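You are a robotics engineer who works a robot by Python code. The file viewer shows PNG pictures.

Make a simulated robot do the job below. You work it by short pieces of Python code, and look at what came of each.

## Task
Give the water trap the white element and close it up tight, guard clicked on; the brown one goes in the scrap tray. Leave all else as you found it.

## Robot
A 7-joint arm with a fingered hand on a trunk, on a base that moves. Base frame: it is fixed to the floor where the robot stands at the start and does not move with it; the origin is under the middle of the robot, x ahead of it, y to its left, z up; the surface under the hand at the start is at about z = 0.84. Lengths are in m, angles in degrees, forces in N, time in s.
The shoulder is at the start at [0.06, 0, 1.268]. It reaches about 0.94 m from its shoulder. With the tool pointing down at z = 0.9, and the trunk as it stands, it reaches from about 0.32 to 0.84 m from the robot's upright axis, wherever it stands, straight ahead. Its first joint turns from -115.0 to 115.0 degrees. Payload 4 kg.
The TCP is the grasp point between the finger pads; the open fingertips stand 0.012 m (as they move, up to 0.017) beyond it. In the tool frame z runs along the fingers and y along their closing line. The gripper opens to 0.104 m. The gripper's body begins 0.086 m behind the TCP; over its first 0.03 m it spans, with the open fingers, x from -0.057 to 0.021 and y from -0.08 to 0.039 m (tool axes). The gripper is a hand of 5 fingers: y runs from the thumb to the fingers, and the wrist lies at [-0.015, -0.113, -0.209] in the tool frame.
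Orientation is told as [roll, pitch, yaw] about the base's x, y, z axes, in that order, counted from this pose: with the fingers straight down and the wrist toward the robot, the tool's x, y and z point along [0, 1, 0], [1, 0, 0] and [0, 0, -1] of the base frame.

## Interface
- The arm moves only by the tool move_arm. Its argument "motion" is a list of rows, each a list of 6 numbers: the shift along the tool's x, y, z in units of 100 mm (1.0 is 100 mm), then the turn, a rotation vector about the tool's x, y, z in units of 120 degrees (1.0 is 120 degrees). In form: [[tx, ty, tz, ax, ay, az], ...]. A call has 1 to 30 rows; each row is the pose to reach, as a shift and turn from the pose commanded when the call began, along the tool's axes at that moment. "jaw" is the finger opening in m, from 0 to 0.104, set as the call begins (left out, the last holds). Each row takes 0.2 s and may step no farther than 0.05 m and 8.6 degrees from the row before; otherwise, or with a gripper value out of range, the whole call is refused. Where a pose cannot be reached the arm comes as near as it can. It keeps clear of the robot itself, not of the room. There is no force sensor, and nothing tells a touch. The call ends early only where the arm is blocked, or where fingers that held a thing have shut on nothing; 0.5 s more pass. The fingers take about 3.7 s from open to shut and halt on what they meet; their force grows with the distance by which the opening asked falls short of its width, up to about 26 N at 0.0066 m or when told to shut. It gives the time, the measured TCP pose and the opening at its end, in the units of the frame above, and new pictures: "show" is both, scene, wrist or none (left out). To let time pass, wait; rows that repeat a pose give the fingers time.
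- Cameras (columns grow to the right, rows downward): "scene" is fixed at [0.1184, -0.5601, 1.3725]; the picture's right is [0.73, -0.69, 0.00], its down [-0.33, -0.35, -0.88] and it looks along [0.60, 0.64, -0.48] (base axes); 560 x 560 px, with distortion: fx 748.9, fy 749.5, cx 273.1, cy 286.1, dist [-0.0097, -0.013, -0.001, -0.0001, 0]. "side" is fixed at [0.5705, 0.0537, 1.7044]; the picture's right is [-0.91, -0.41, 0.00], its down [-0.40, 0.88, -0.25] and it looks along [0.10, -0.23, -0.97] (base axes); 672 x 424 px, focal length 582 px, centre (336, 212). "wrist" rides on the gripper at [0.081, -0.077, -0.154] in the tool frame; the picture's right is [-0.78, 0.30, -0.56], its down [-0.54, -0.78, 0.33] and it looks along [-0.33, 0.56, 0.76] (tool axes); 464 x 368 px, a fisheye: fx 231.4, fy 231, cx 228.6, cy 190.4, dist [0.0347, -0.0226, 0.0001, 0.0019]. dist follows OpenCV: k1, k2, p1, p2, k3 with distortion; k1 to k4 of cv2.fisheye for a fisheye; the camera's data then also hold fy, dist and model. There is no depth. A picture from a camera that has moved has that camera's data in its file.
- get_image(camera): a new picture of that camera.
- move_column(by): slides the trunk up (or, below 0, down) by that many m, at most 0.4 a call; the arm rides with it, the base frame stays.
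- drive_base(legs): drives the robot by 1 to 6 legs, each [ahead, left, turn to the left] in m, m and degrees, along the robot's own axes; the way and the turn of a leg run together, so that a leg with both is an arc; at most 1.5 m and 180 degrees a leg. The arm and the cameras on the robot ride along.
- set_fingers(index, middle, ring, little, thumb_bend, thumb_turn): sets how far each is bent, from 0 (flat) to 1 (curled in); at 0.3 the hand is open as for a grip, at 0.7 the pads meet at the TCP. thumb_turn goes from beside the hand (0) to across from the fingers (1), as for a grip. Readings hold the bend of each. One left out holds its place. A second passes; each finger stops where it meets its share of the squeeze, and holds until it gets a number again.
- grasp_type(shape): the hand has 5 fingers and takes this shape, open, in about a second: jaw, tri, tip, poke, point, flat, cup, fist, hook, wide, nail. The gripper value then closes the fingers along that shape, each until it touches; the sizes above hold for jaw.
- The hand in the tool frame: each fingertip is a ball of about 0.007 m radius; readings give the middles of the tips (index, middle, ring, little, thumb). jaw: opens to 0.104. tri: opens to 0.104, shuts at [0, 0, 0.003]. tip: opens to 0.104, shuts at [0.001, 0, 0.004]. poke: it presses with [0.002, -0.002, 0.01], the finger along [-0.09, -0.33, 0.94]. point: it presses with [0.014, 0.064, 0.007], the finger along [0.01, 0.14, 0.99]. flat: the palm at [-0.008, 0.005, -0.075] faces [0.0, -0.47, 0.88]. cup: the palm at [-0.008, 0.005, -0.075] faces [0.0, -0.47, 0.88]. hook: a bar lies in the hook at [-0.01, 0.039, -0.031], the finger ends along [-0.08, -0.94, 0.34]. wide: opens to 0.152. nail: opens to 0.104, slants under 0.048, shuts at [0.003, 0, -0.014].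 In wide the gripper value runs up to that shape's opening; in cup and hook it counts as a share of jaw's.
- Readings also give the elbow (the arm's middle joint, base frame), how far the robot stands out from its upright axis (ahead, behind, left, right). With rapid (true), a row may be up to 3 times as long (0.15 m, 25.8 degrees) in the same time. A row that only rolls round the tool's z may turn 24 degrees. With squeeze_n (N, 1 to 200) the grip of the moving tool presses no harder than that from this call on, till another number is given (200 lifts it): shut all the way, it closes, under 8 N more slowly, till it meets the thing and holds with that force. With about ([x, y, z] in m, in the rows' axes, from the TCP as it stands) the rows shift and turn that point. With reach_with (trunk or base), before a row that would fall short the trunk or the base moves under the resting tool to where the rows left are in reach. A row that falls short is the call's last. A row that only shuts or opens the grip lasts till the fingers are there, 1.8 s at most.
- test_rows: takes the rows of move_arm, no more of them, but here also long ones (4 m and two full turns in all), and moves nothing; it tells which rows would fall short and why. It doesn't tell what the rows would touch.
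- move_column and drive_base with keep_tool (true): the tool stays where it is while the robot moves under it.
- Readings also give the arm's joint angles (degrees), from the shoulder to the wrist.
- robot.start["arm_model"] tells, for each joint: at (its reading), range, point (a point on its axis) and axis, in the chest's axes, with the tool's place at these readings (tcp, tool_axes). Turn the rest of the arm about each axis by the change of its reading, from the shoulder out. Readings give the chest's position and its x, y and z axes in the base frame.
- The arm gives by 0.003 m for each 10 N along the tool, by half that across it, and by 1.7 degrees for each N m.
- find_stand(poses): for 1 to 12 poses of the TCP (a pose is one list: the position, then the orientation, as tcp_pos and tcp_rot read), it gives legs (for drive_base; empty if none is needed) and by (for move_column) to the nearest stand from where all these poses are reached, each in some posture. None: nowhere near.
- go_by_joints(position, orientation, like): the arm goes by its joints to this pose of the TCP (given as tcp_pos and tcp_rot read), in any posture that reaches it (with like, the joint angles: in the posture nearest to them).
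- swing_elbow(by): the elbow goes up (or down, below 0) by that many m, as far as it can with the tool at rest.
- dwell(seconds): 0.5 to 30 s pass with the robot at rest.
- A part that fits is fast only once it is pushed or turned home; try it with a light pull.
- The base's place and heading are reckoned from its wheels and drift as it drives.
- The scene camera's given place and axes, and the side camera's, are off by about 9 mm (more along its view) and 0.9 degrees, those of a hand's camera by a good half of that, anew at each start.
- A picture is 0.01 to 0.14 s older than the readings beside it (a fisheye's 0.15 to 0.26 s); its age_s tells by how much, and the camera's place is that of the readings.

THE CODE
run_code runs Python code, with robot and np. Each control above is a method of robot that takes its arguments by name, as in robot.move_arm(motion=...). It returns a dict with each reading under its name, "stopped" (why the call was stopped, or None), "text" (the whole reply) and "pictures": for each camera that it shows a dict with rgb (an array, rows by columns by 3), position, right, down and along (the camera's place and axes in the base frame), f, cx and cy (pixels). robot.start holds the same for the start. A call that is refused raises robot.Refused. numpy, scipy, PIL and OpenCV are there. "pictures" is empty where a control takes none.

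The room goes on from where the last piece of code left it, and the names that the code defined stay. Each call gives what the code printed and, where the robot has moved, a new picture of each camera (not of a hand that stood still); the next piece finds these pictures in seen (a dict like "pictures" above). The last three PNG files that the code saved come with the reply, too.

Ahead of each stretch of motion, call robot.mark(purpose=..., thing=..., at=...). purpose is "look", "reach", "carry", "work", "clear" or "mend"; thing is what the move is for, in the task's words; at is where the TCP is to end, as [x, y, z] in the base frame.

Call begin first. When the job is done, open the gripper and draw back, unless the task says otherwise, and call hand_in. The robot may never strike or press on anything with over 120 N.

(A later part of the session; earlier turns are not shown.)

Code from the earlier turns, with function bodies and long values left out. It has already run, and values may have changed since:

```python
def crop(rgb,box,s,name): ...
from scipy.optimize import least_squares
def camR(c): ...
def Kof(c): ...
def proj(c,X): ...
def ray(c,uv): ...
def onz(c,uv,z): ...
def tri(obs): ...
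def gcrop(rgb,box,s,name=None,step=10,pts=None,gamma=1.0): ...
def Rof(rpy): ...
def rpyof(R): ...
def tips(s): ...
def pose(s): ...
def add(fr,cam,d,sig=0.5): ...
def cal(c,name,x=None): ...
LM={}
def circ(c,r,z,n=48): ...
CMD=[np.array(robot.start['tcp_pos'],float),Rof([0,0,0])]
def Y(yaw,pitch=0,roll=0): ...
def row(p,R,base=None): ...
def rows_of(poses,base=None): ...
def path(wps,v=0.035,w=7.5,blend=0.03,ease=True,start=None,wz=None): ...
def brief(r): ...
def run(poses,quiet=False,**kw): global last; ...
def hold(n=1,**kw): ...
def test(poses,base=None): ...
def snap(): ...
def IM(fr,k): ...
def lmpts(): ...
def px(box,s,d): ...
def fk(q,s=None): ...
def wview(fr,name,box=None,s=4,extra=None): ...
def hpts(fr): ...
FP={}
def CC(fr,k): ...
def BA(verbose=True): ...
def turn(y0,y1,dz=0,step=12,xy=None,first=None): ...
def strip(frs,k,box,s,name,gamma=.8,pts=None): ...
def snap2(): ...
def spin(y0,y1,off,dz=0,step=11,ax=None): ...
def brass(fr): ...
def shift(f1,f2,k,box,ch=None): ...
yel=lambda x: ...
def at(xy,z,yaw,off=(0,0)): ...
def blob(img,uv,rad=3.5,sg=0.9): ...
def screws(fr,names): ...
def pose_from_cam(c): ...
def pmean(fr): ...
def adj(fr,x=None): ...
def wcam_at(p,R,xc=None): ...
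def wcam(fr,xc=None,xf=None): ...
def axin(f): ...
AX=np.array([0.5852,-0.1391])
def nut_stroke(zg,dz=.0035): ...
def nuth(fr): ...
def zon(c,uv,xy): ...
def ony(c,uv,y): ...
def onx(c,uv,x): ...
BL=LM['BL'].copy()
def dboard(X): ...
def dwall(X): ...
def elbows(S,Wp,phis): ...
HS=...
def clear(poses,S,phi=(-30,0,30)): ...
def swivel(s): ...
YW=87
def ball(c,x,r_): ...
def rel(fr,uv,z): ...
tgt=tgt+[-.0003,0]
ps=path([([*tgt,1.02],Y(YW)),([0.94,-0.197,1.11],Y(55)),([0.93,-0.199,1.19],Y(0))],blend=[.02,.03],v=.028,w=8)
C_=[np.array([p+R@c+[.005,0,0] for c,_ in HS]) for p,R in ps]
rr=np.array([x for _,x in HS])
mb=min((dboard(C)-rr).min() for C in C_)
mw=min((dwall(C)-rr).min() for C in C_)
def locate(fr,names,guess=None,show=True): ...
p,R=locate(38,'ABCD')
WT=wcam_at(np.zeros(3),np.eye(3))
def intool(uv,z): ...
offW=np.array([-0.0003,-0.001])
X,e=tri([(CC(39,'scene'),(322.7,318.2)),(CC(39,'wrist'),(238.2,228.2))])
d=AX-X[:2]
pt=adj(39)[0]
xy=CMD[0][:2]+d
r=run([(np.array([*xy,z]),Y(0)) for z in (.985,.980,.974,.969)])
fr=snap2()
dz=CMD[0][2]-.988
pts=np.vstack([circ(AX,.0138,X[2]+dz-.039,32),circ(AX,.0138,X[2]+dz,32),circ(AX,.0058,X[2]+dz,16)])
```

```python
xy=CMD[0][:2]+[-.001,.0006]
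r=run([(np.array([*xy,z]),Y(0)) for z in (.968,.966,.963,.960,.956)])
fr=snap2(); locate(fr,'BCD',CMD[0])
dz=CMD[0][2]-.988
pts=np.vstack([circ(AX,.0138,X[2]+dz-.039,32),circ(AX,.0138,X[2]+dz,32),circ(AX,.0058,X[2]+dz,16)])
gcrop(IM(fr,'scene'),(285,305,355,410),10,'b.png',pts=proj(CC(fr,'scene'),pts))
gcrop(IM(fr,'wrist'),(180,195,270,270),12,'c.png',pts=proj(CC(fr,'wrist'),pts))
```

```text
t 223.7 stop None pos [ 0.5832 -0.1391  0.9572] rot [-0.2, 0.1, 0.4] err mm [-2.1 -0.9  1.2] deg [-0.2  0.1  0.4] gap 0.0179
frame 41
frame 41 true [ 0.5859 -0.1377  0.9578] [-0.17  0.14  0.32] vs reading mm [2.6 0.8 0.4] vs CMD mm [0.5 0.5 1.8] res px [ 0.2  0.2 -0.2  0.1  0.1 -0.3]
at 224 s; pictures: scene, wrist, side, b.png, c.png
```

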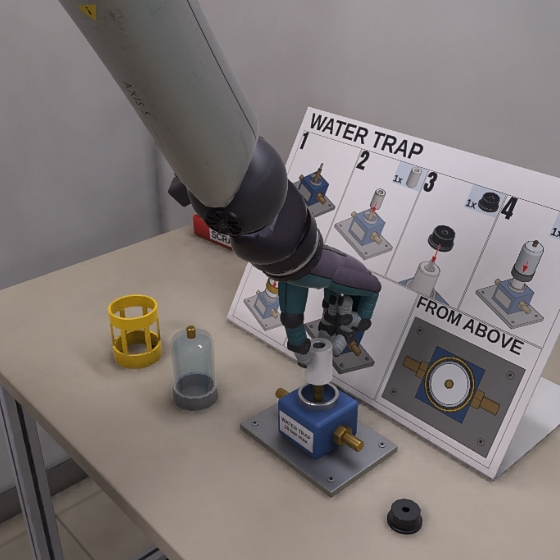

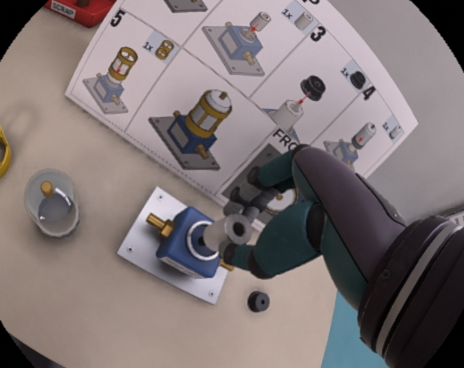

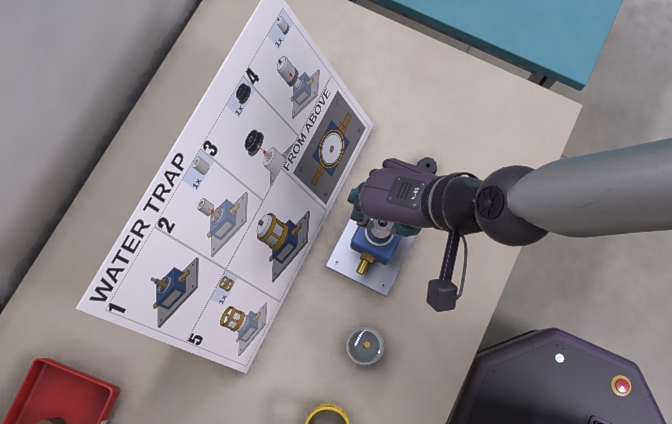

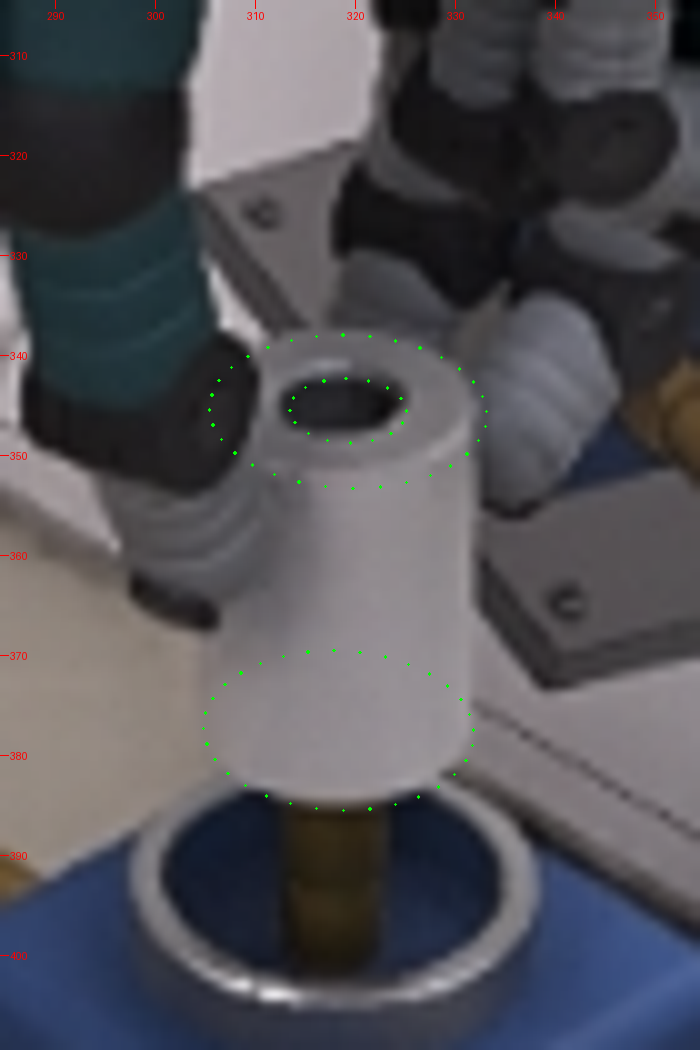

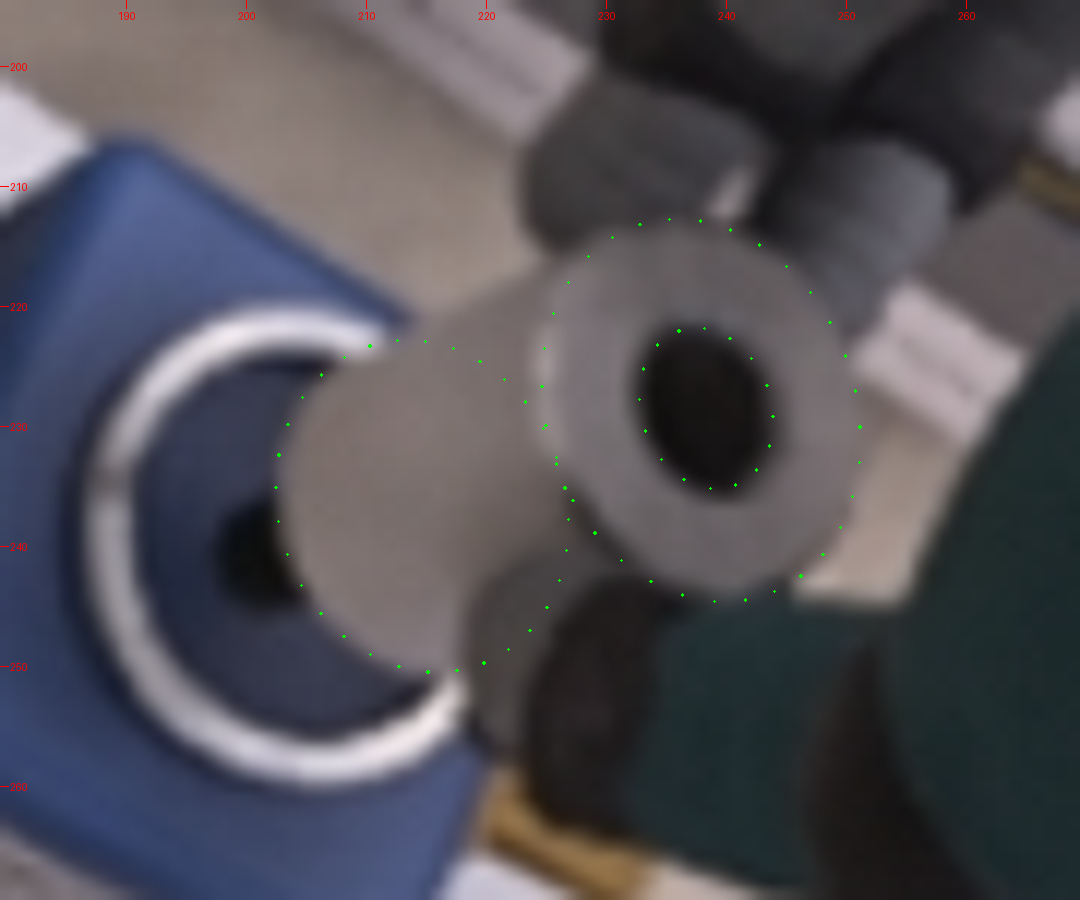

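```python
xy=CMD[0][:2].copy()
r=run([(np.array([*xy,z]),Y(0)) for z in (.951,.944,.937,.932,.9295,.9278)])
fr=snap2(); locate(fr,'BCD',CMD[0])
strip([28,fr],'scene',(290,340,350,415),11,'a.png',gamma=.8)
strip([28,fr],'wrist',(190,195,265,270),9,'b.png',gamma=.8)
us=blob(IM(30,'scene'),(405.3,509),rad=2,sg=2.2)[0]; ud=blob(IM(30,'side'),(426.8,166.5),rad=2,sg=1.5)[0]
ob=[(CC(30,'scene'),us),(CC(30,'side'),ud)]
for f in (29,39,40,41,fr): ob.append((CC(f,'wrist'),blob(IM(f,'wrist'),proj(CC(f,'wrist'),[.56,-.275,.856])[0],rad=2.5,sg=1.3)[0]))
NT,e=tri(ob); print(NT,e)
```

```text
t 225.3 stop None pos [ 0.5842 -0.1396  0.9307] rot [-0.1, 0.0, 0.3] err mm [-1.1 -1.4  2.9] deg [-0.1 -0.   0.3] gap 0.0179
frame 42
frame 42 true [ 0.5857 -0.1377  0.9297] [-0.18  0.07  0.28] vs reading mm [ 1.   1.8 -0. ] vs CMD mm [0.3 0.5 1.9] res px [ 0.   0.  -0.  -0.1 -0.   0. ]
[ 0.5599 -0.2759  0.8554] [array([ 0.2, -0.2]), array([0.1, 0.1]), array([-0.3, -0.5]), array([0. , 0.1]), array([0.1, 0. ]), array([0.3, 0.3]), array([-0.2,  0.1])]
at 225 s; pictures: scene, wrist, side, a.png, b.png
```

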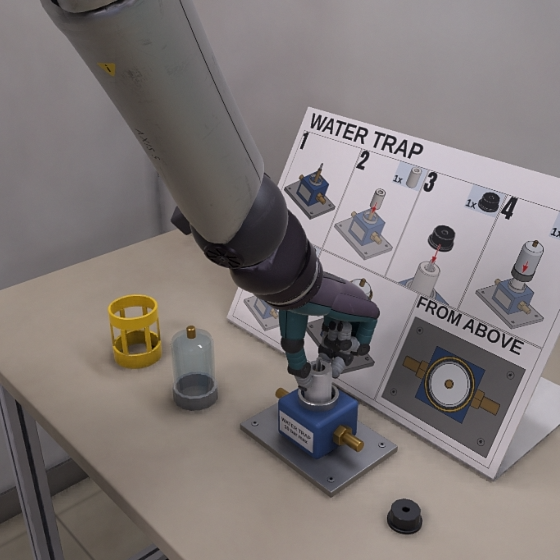

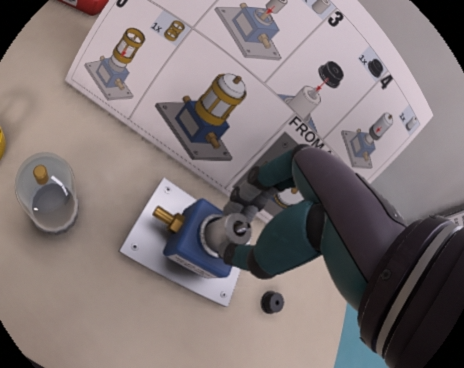

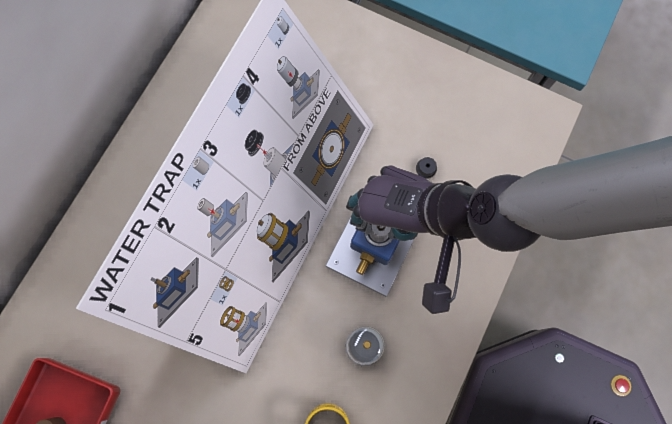

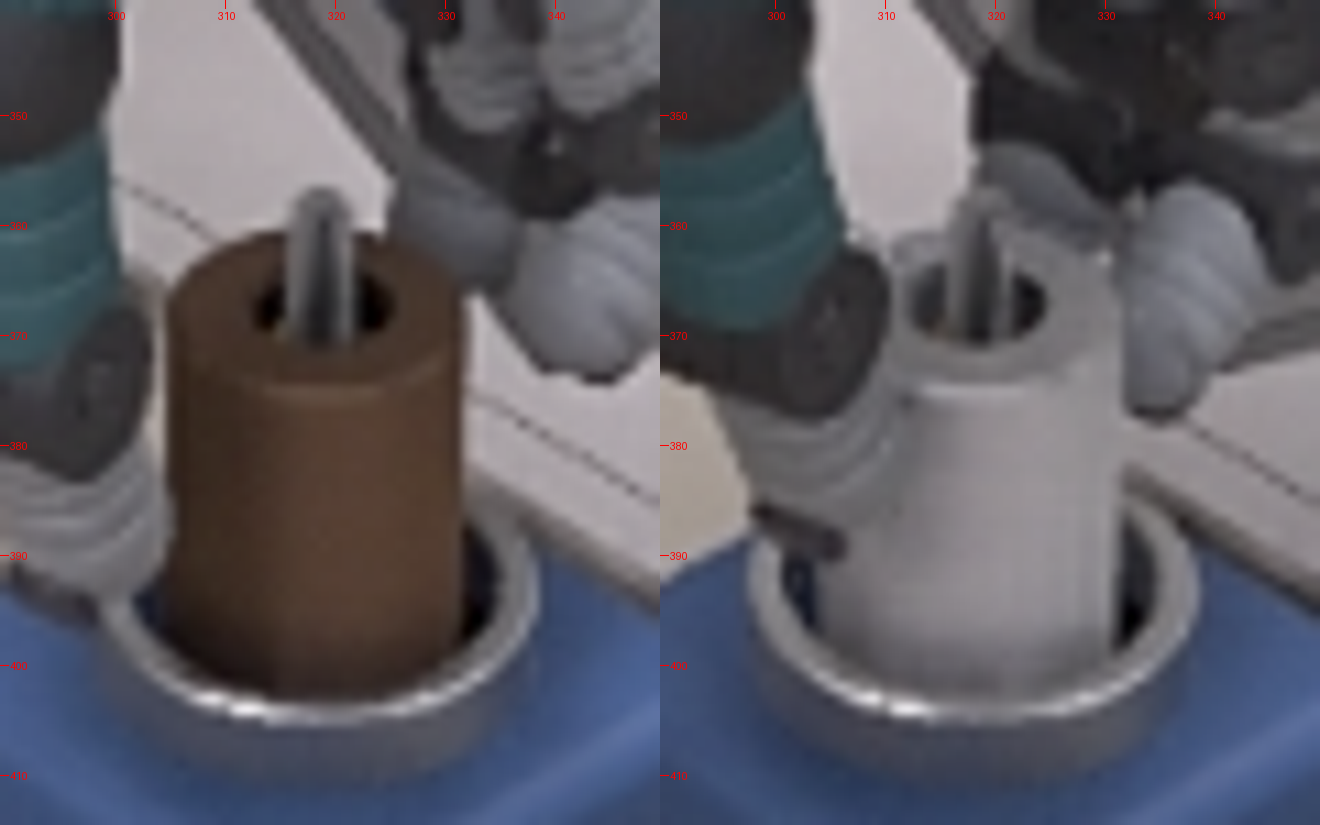

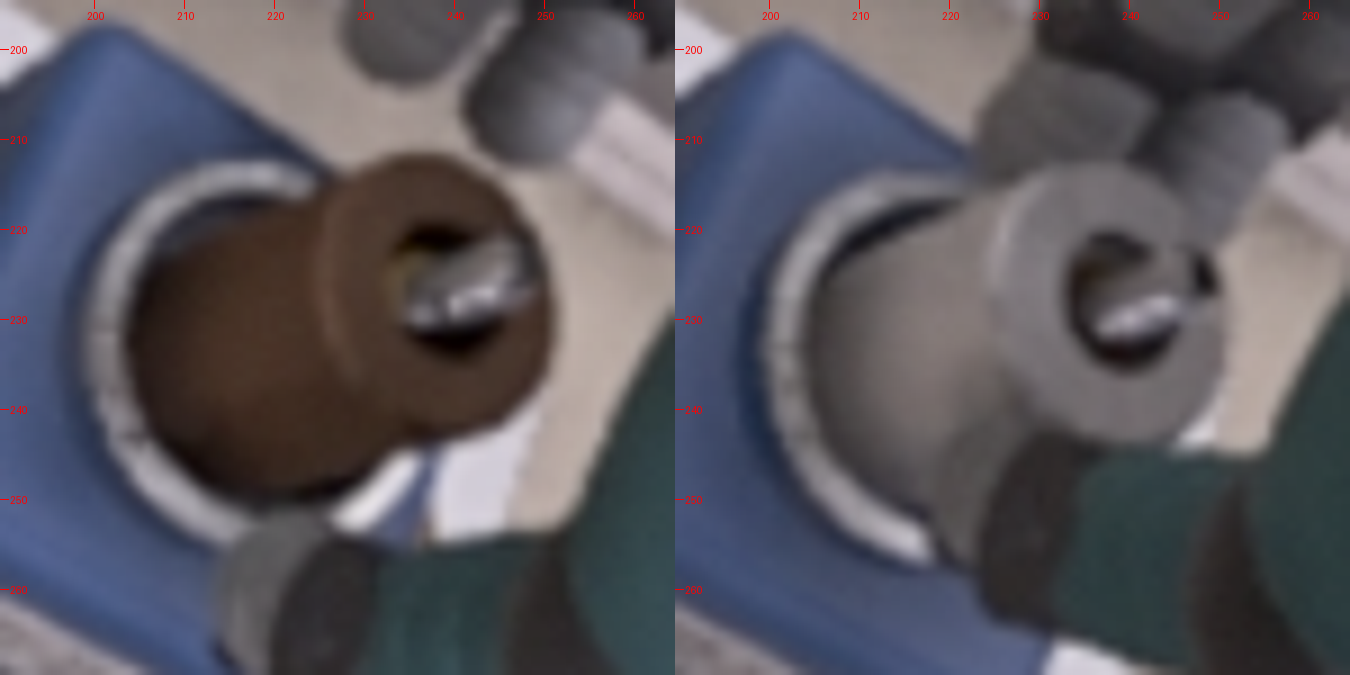

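```python
CMD[0]=CMD[0]+[.0004,.0005,.0012]
robot.mark(purpose='clear',thing='white element',at=[*AX,0.99])
r=run([(CMD[0]+[0,0,.0005],Y(0))]*4,jaw=0.044)
offN=np.array([-0.0002,-0.0006])
robot.mark(purpose='reach',thing='black nut',at=[*NT[:2],0.8555])
ps=path([([*CMD[0][:2],0.99],Y(0)),([0.575,-0.20,0.99],Y(0)),at(NT,0.95,0,offN),at(NT,0.8555,0,offN)],blend=[.022,.03,.04],v=.028)
r=run(ps)
fr=snap2(); p,R=locate(fr,'ABC',CMD[0])
u=blob(IM(fr,'wrist'),proj(CC(fr,'wrist'),NT)[0],rad=2.5,sg=2.2)[0]; us=blob(IM(fr,'scene'),(405.3,509),rad=2,sg=2.2)[0]
print(u,intool(u,p[2]-NT[2]),R.T@(NT-p))
strip([27,fr],'wrist',(190,180,280,280),7,'a.png',gamma=.7)
strip([27,fr],'scene',(360,470,450,540),7,'b.png',gamma=.6)
```

```text
t 227.1 stop None pos [ 0.5847 -0.14    0.9289] rot [-0.1, 0.1, 0.3] err mm [-1.  -2.3 -0.6] deg [-0.1  0.1  0.3] gap 0.0435
t 230.9 stop None pos [ 0.5588 -0.2784  0.8563] rot [-0.1, 0.1, 0.3] err mm [-1.7 -2.7  0.8] deg [-0.1  0.1  0.3] gap 0.0435
frame 43
frame 43 true [ 0.5599 -0.2757  0.8559] [-0.11  0.18  0.15] vs reading mm [ 0.9  2.4 -0.5] vs CMD mm [-0.6  0.   0.4] res px [-0.3  0.3  0.2 -0.1  0.1 -0.1]
[235.6  228.65] [-0.0009 -0.0001  0.0005] [-0.0002 -0.      0.0005]
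at 231 s; pictures: scene, wrist, side, a.png, b.png
```

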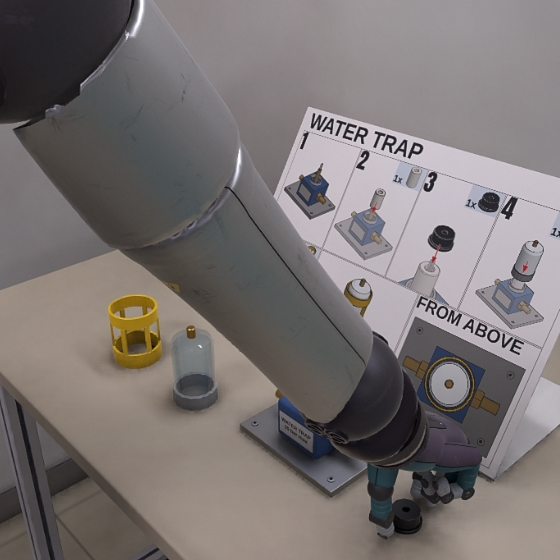

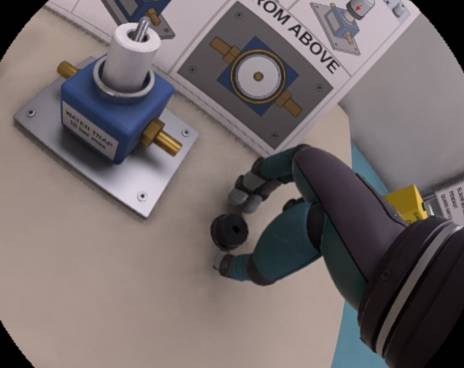

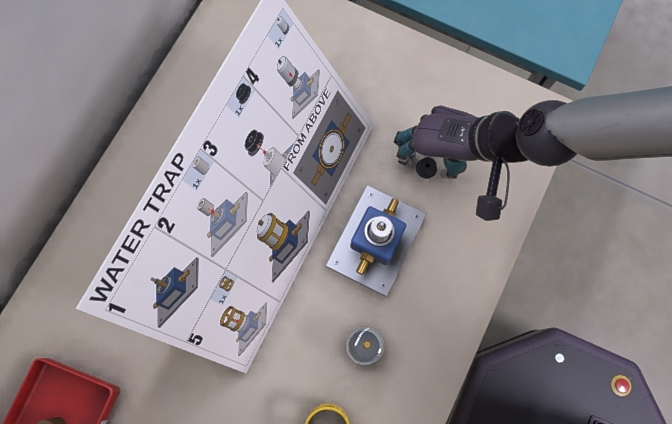

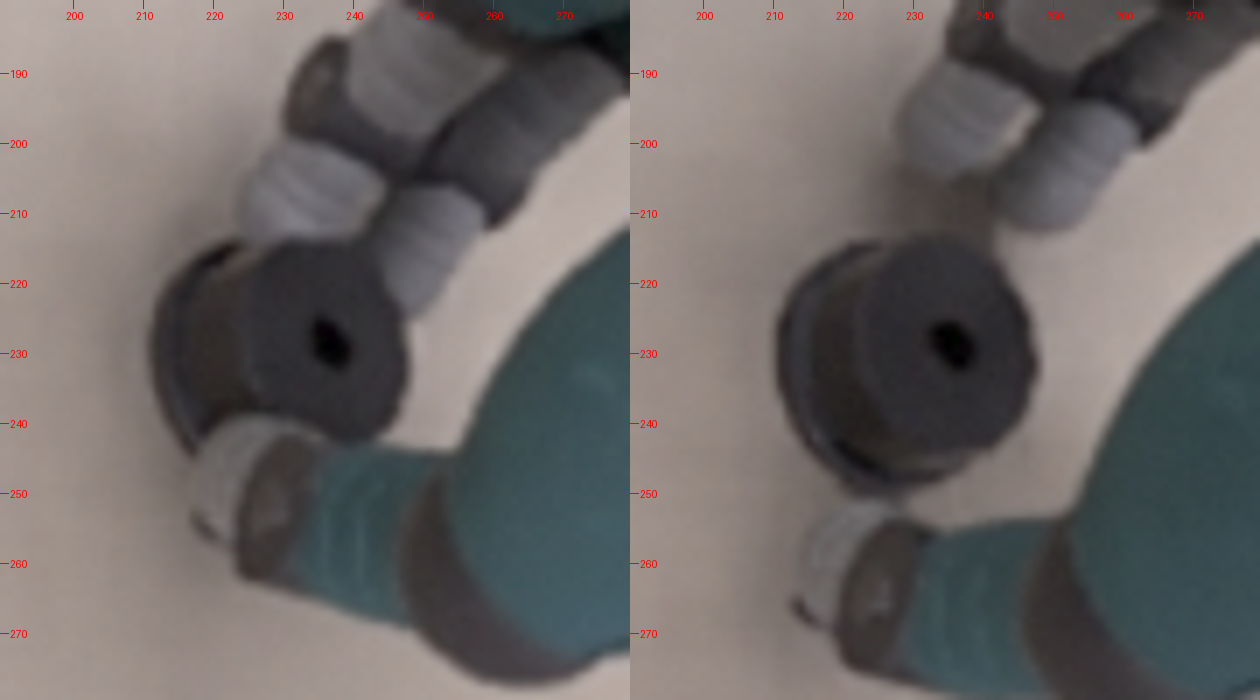

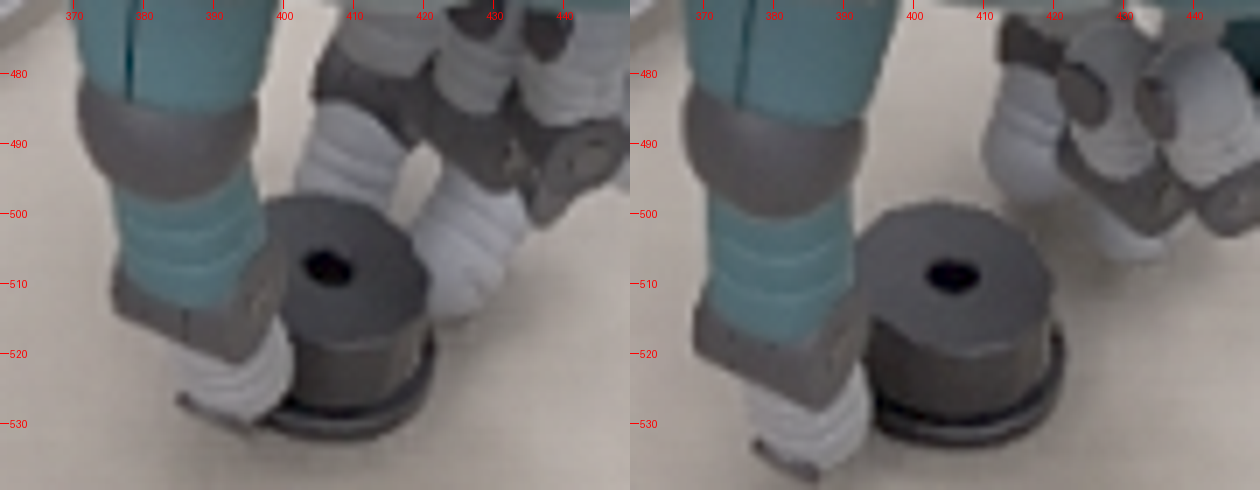

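```python
r=hold(1,jaw=0.0,squeeze_n=10); print(r['fingertips'])
fa=snap2()
assert 0.014<r['finger_gap']<0.026
robot.mark(purpose='carry',thing='black nut',at=[*AX,0.955])
ps=[(CMD[0]+[0,0,.006],Y(0))]
ps+=path([([*CMD[0][:2],0.965],Y(0)),([0.575,-0.20,1.0],Y(0)),at(AX,1.0,0,offN),at(AX,0.968,0,offN)],blend=[.04,.03,.018],v=.026,start=ps[0])
r=run(ps); print(r['fingertips'],r['joint angles'])
fr=snap2(); p,R=locate(fr,'BCD',CMD[0])
strip([43,fa,fr],'wrist',(200,195,265,265),7.5,'a.png',gamma=.6)
def nutpts(c,zt): return np.vstack([circ(c,.0134,zt,32),circ(c,.0032,zt,10),circ(c,.016,zt-.012,32)])
pts=nutpts(AX,.968)
gcrop(IM(fr,'scene'),(290,315,350,385),14,'b.png',pts=proj(CC(fr,'scene'),pts),gamma=.55)
gcrop(IM(fr,'wrist'),(185,200,265,265),14,'c.png',pts=proj(CC(fr,'wrist'),pts),gamma=.55)
```

```text
t 232.7 stop None pos [ 0.5588 -0.2782  0.8564] rot [-0.1, 0.1, 0.3] err mm [-1.7 -2.5  0.9] deg [-0.1  0.1  0.3] gap 0.0175
[[0.0086, 0.013, 0.0052], [-0.009, 0.0156, 0.0033], [-0.025, -0.0071, -0.0617], [-0.0353, -0.0083, -0.0672], [-0.0008, -0.0202, 0.0031]]
frame 44
t 236.0 stop None pos [ 0.5832 -0.14    0.9683] rot [-0.1, 0.1, 0.3] err mm [-2.6 -1.1  0.3] deg [-0.1  0.1  0.3] gap 0.0185
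[[0.0087, 0.0135, 0.0039], [-0.0089, 0.0145, 0.0037], [-0.0249, -0.0039, -0.0657], [-0.0368, -0.0048, -0.0698], [-0.0001, -0.021, 0.0027]] [41.9, 55.2, 27.9, 101.0, 35.9, -7.4, -68.9]
frame 45
frame 45 true [ 0.5856 -0.1384  0.9689] [-0.16  0.17  0.27] vs reading mm [ 1.7  1.7 -0. ] vs CMD mm [-0.2  0.5  0.9] res px [ 0.  -0.  -0.  -0.1  0.   0.1]
at 236 s; pictures: scene, wrist, side, a.png, b.png, c.png
```

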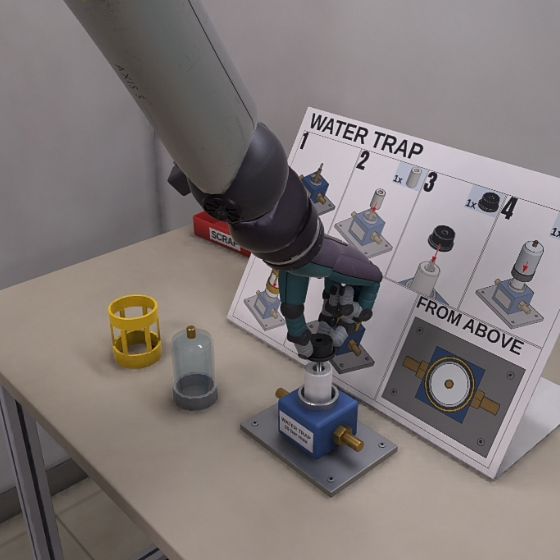

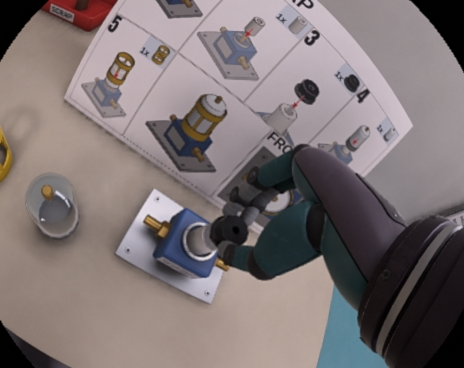

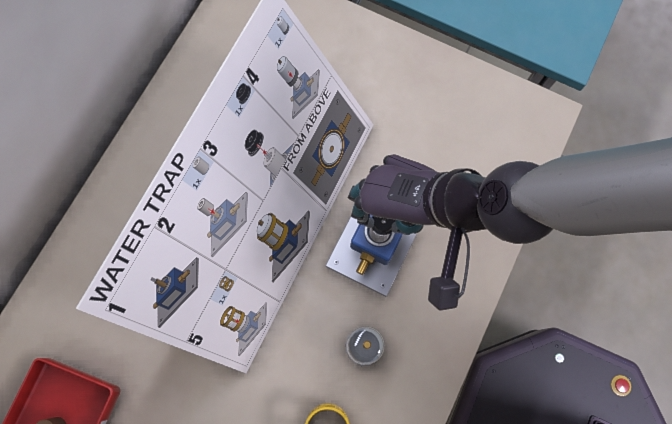

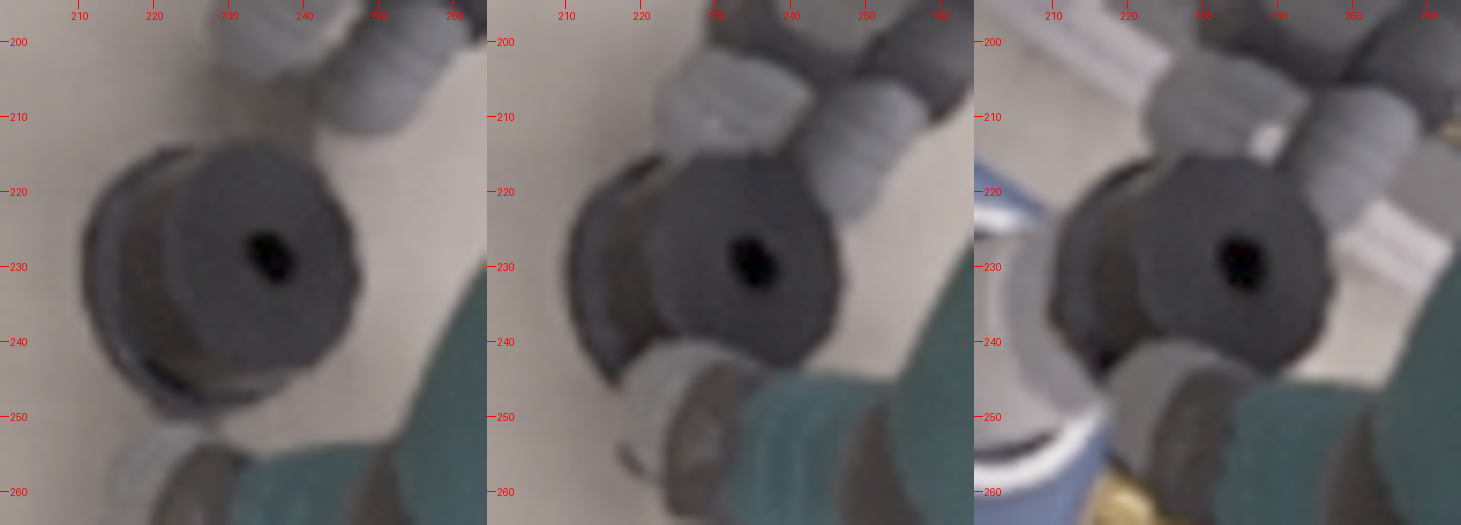

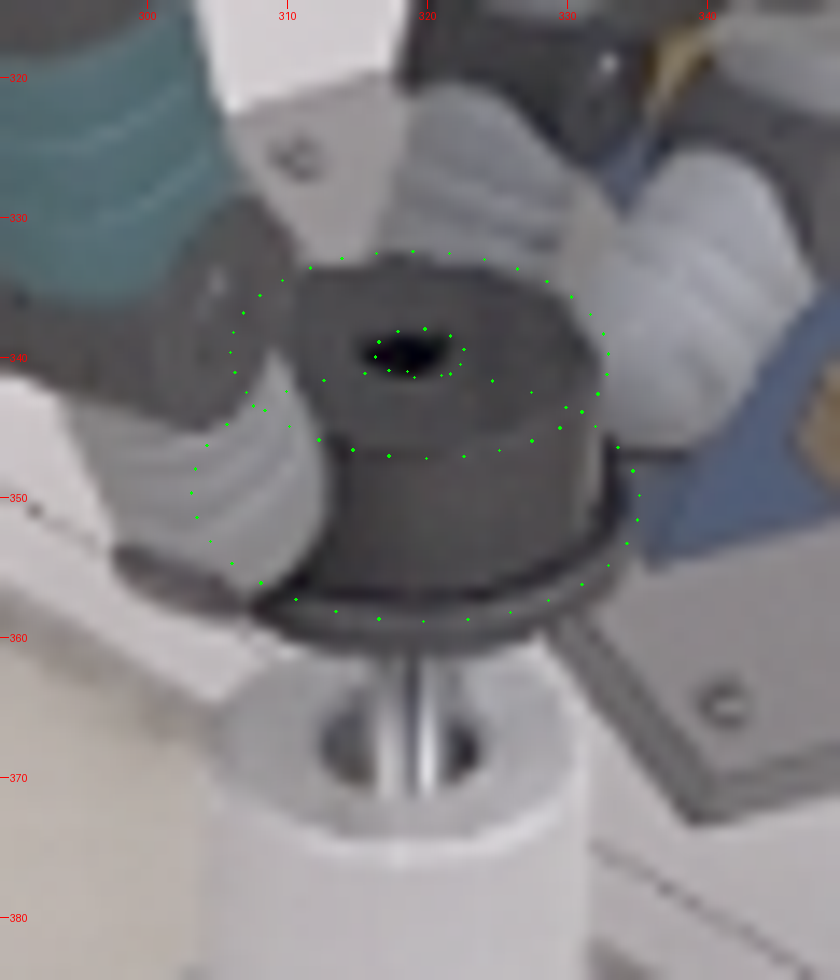

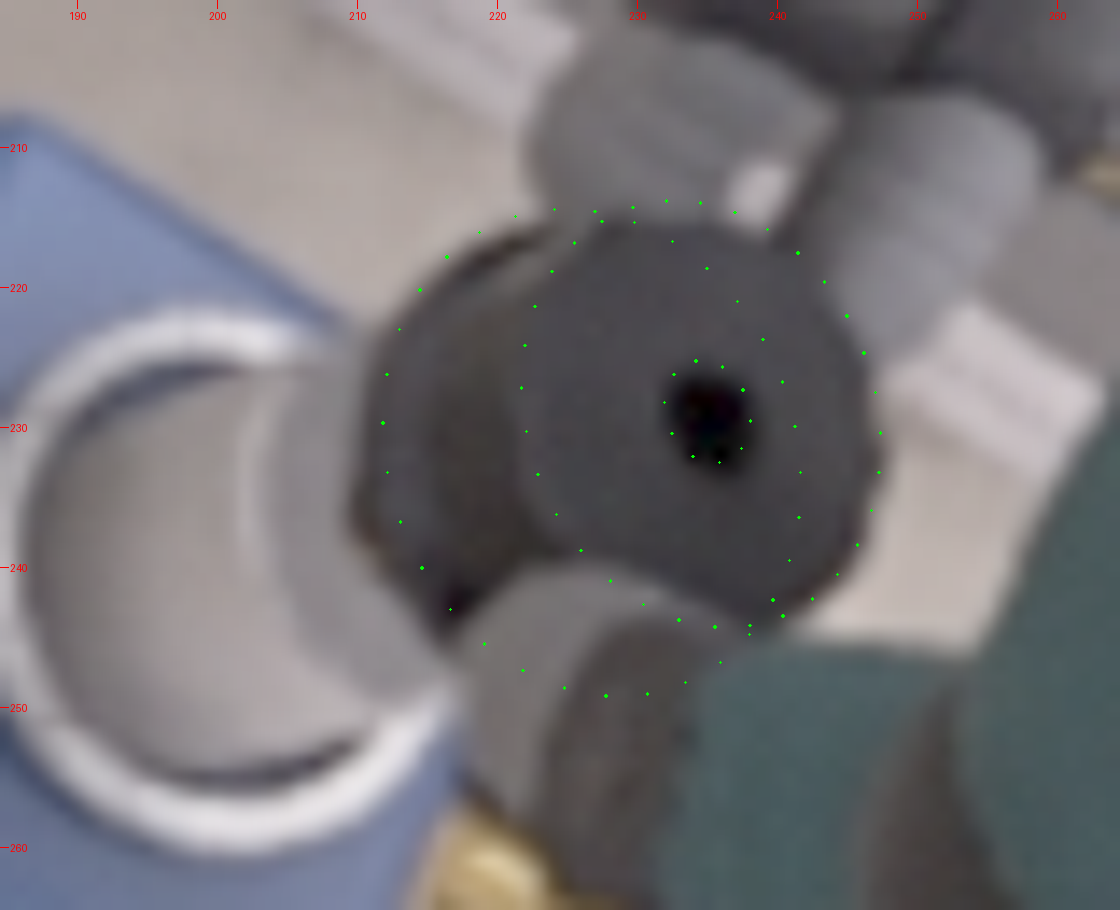

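```python
def nutpos(fr,gs,gw=(235.3,229.7)):
    us=blob(IM(fr,'scene'),gs,rad=2,sg=1.6)[0]; uw=blob(IM(fr,'wrist'),gw,rad=2,sg=2.2)[0]
    X,e=tri([(CC(fr,'scene'),us),(CC(fr,'wrist'),uw)]); print('nut',us,uw,X,'off axis mm',np.round((X[:2]-AX)*1e3,1),e); return X
X=nutpos(45,(318.5,339.8))
xy=CMD[0][:2]+[.0008,-.0001]
r=run([(np.array([*xy,z]),Y(0)) for z in (.9675,.9655,.9635,.9615,.9595,.9575,.9555,.9535)]); print(r['fingertips'])
fr=snap2(); p,R=locate(fr,'BCD',CMD[0]); print(nuth(fr))
strip([45,fr],'wrist',(200,195,265,265),9,'a.png',gamma=.6)
pts=nutpts(AX,.954)
gcrop(IM(fr,'scene'),(290,315,350,385),14,'b.png',pts=proj(CC(fr,'scene'),pts),gamma=.55)
gcrop(IM(fr,'wrist'),(185,200,265,265),14,'c.png',pts=proj(CC(fr,'wrist'),pts),gamma=.55)
```

```text
nut [318.5  339.85] [235.3 229.3] [ 0.5843 -0.139   0.9685] off axis mm [-0.9  0.1] [array([ 0.3, -0.2]), array([-0.3,  0.3])]
t 238.1 stop None pos [ 0.5849 -0.1413  0.9547] rot [-0.1, 0.1, 0.3] err mm [-1.7 -2.3  1.2] deg [-0.1  0.1  0.3] gap 0.0191
[[0.0087, 0.0135, 0.0039], [-0.0082, 0.0151, 0.0037], [-0.0249, -0.0039, -0.0657], [-0.0368, -0.0048, -0.0698], [-0.0001, -0.021, 0.0027]]
frame 46
frame 46 true [ 0.5864 -0.1386  0.9548] [-0.13  0.13  0.23] vs reading mm [ 1.2  2.3 -0.3] vs CMD mm [-0.2  0.4  1.3] res px [-0.2 -0.1  0.1  0.   0.   0.1]
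[-0.1  4.1]
at 238 s; pictures: scene, wrist, side, a.png, b.png, c.png
```

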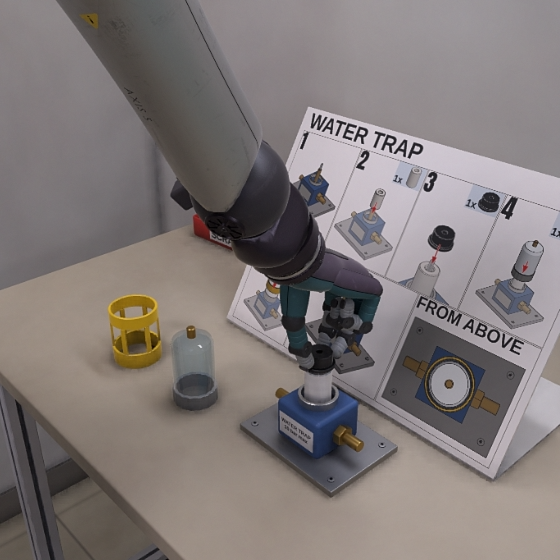

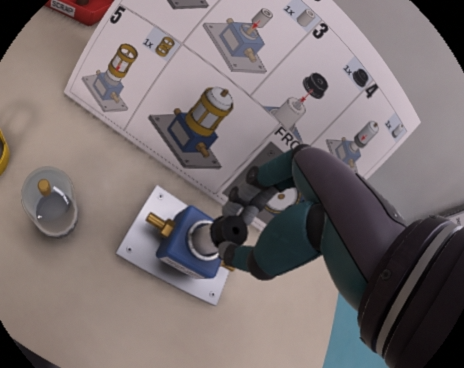

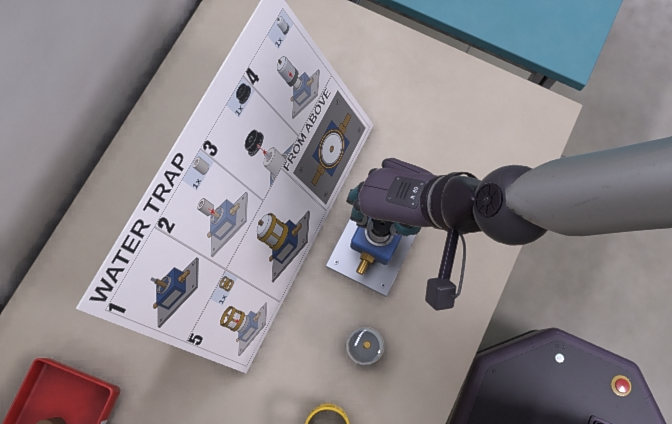

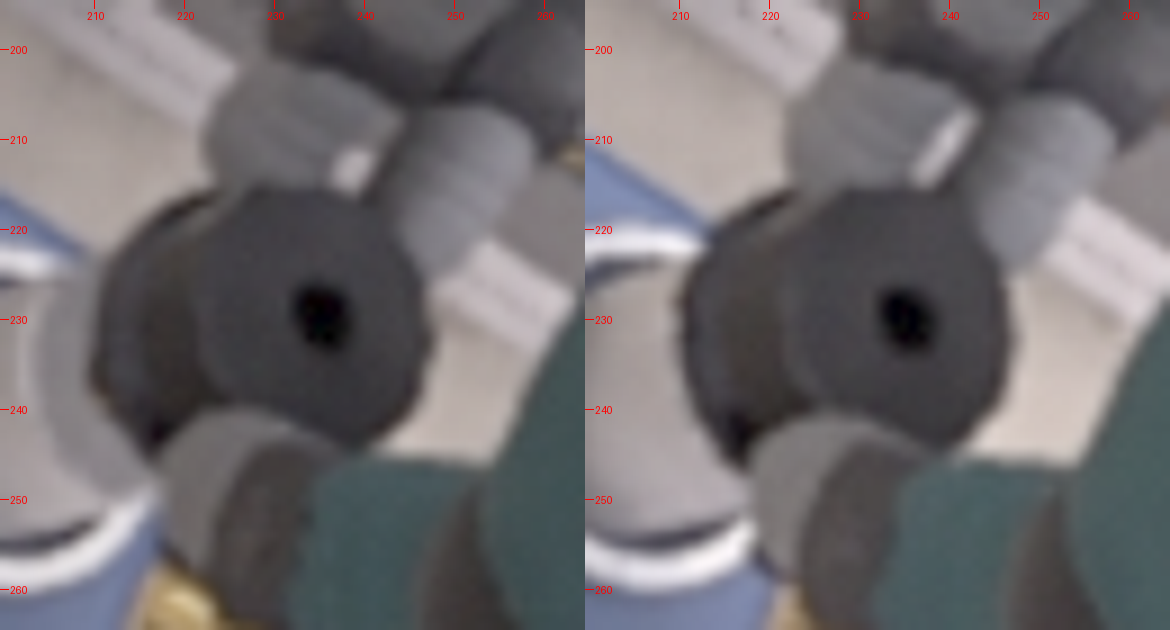

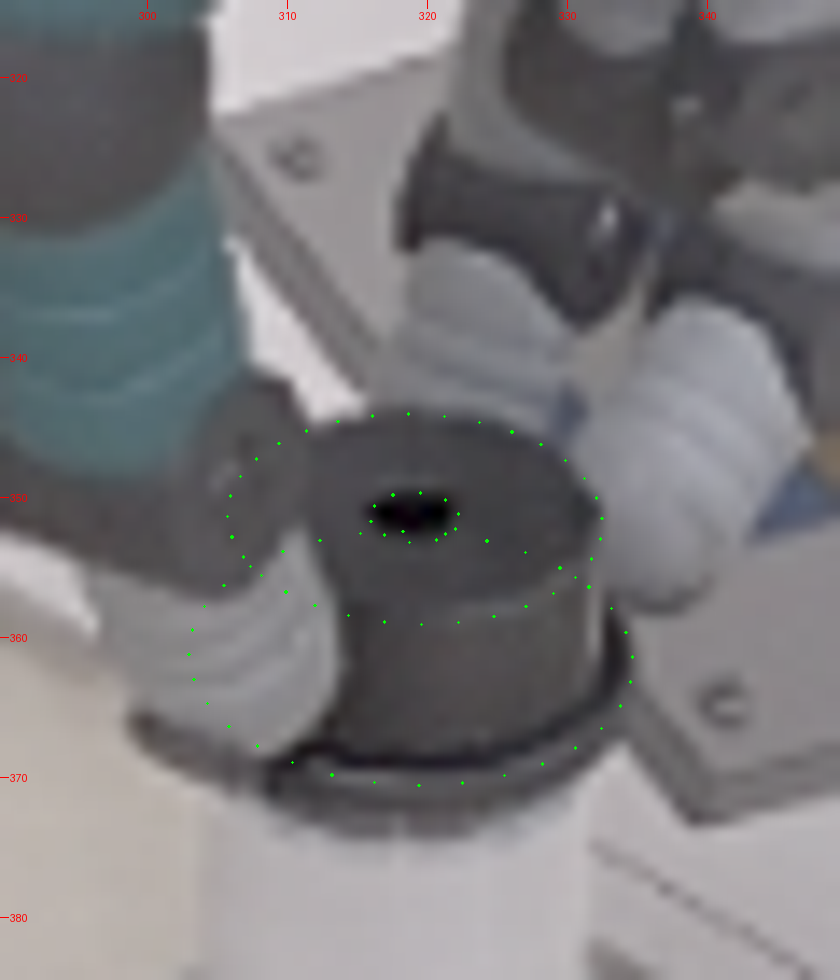

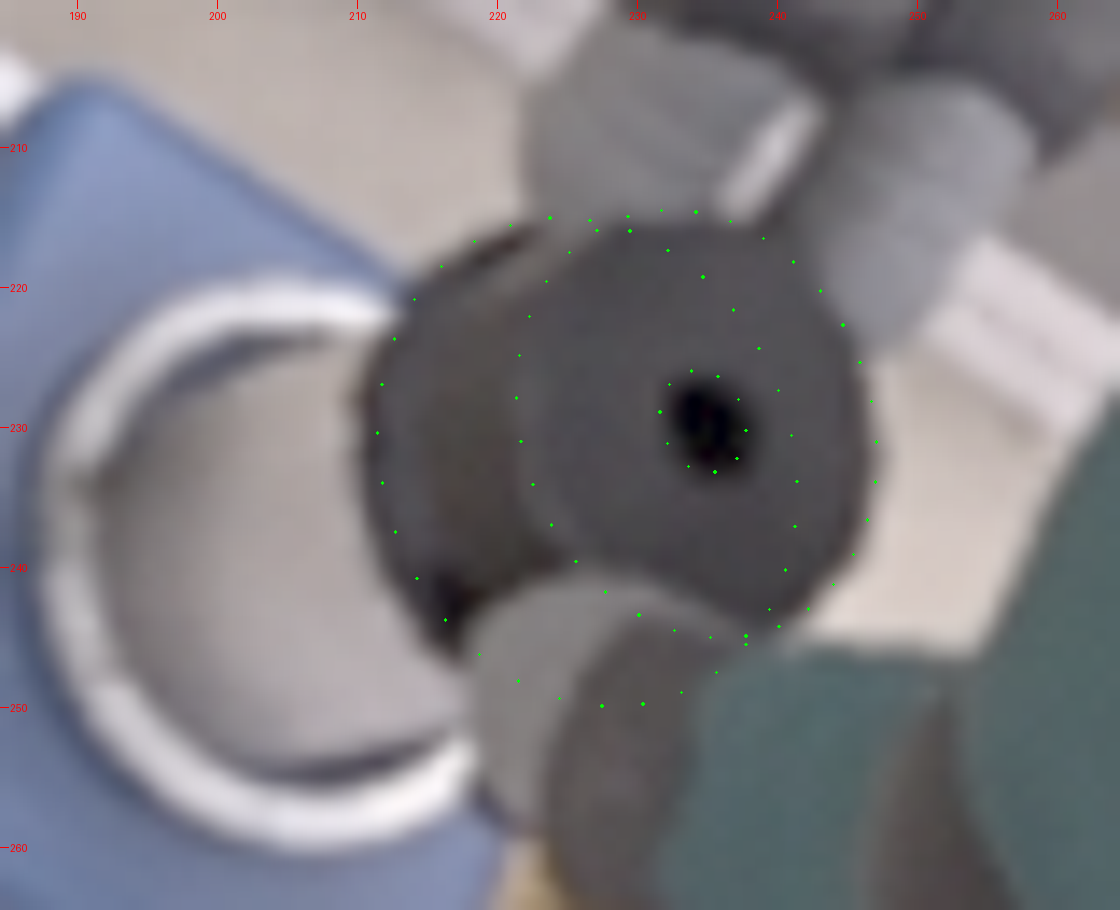

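```python
CMD[0]=CMD[0]+[-.0002,.0004,.0005]
offc=(Y(0).T@np.r_[AX-CMD[0][:2],0])[:2]; print(offc)
robot.mark(purpose='work',thing='black nut',at=[*AX,0.952])
ps=spin(0,-135,offc,dz=-.0005,step=7); ps=[(p-[0,0,.0012],R) for p,R in ps]; ps=[(CMD[0]-[0,0,.001],Y(0))]+ps
test(ps)
r=run(ps); print(r['joint angles'],r['fingertips'])
fr=snap2(); p,R=locate(fr,'ABCD',CMD[0]); axin(fr)
strip([46,fr,18],'wrist',(200,195,265,265),7.5,'a.png',gamma=.6)
```

```text
[-0.0005 -0.0012]
every row is in reach
t 243.0 stop None pos [ 0.5822 -0.1423  0.954 ] rot [0.0, -0.7, -134.3] err mm [-2.5 -2.   1.7] deg [-0.5  0.5  0.7] gap 0.0177
[18.4, 72.6, 27.5, 61.2, 127.0, -86.1, -26.1] [[0.0087, 0.0135, 0.0039], [-0.0096, 0.0143, 0.0038], [-0.0249, -0.0039, -0.0657], [-0.0368, -0.0048, -0.0698], [0.0006, -0.0202, 0.0033]]
frame 47
frame 47 true [ 0.585  -0.1403  0.9537] [   0.03   -0.59 -133.06] vs reading mm [ 2.   2.3 -0.3] vs CMD mm [0.3 0.  1.4] res px [-0.2  0.3 -0.2  0.1  0.  -0.5  0.2  0. ]
47 -134 axis in tool [-0.7 -1.1] true [ 0.585  -0.1403  0.9537] [   0.03   -0.59 -133.06] read [ 0.583  -0.1426  0.954 ]
at 243 s; pictures: scene, wrist, side, a.png
```

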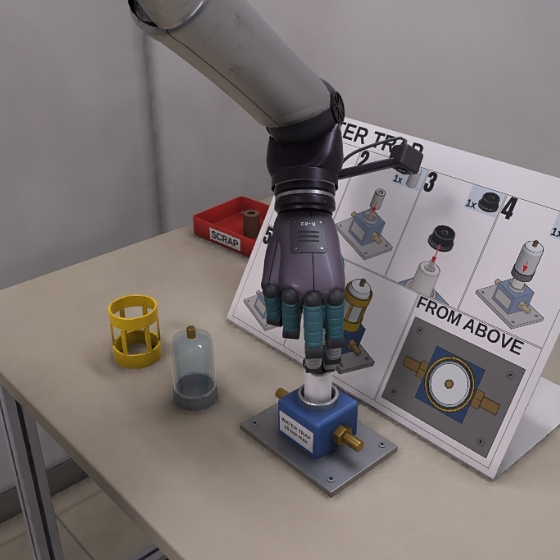

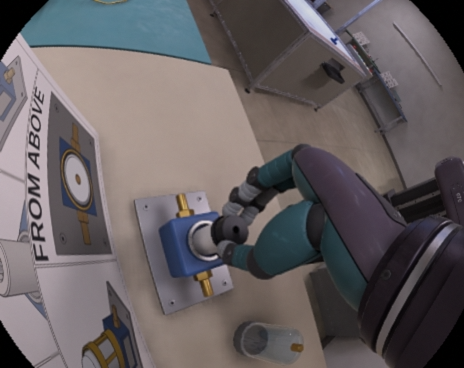

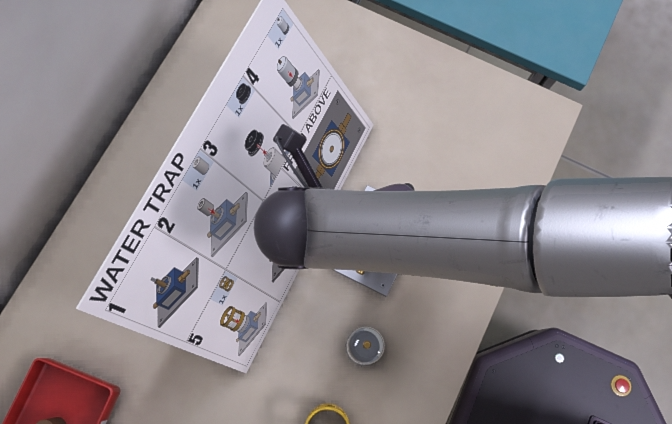

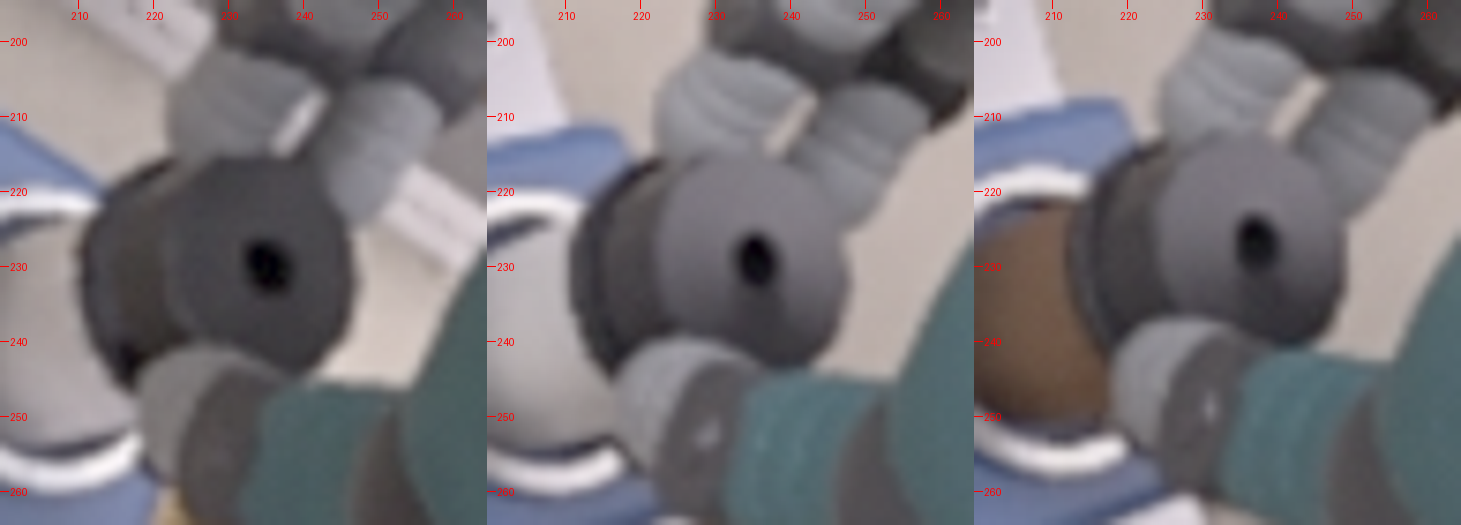

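```python
offN=np.array([0.0,-0.0003])
ps=spin(-135,150,offN,step=15); test(ps[1::2]+ps[::-1][1::2])
robot.mark(purpose='reach',thing='black nut',at=[*AX,0.9528])
run([at(AX,.953,-135,offN)]*3,jaw=0.040)
r=run(spin(-135,150,offN,dz=-.0003,step=15)); print(r['joint angles'])
fr=snap2(); p,R=locate(fr,'ABD',CMD[0]); axin(fr); print(nuth(fr))
strip([16,fr],'scene',(290,330,350,410),10,'a.png',gamma=.6)
```

```text
every row is in reach
t 244.7 stop None pos [ 0.583  -0.1406  0.9531] rot [0.0, -0.6, -134.4] err mm [-2.  -1.3  0.1] deg [-0.4  0.4  0.6] gap 0.0413
t 249.3 stop None pos [ 0.5835 -0.1419  0.9533] rot [0.1, -0.1, 150.2] err mm [-1.4 -3.   0.6] deg [-0.   0.1  0.2] gap 0.0413
[27.3, 83.5, 35.5, 38.1, -23.8, 99.5, -156.1]
frame 48
frame 48 true [ 0.584  -0.1391  0.9531] [  0.06  -0.02 150.44] vs reading mm [-0.1  2.4  0.3] vs CMD mm [-1.  -0.1  0.4] res px [-1.   0.1  0.5  0.4  0.7 -0.6]
48 150 axis in tool [-0.6 -1. ] true [ 0.584  -0.1391  0.9531] [  0.06  -0.02 150.44] read [ 0.584  -0.1415  0.9528]
[0.   3.61]
at 249 s; pictures: scene, wrist, side, a.png
```

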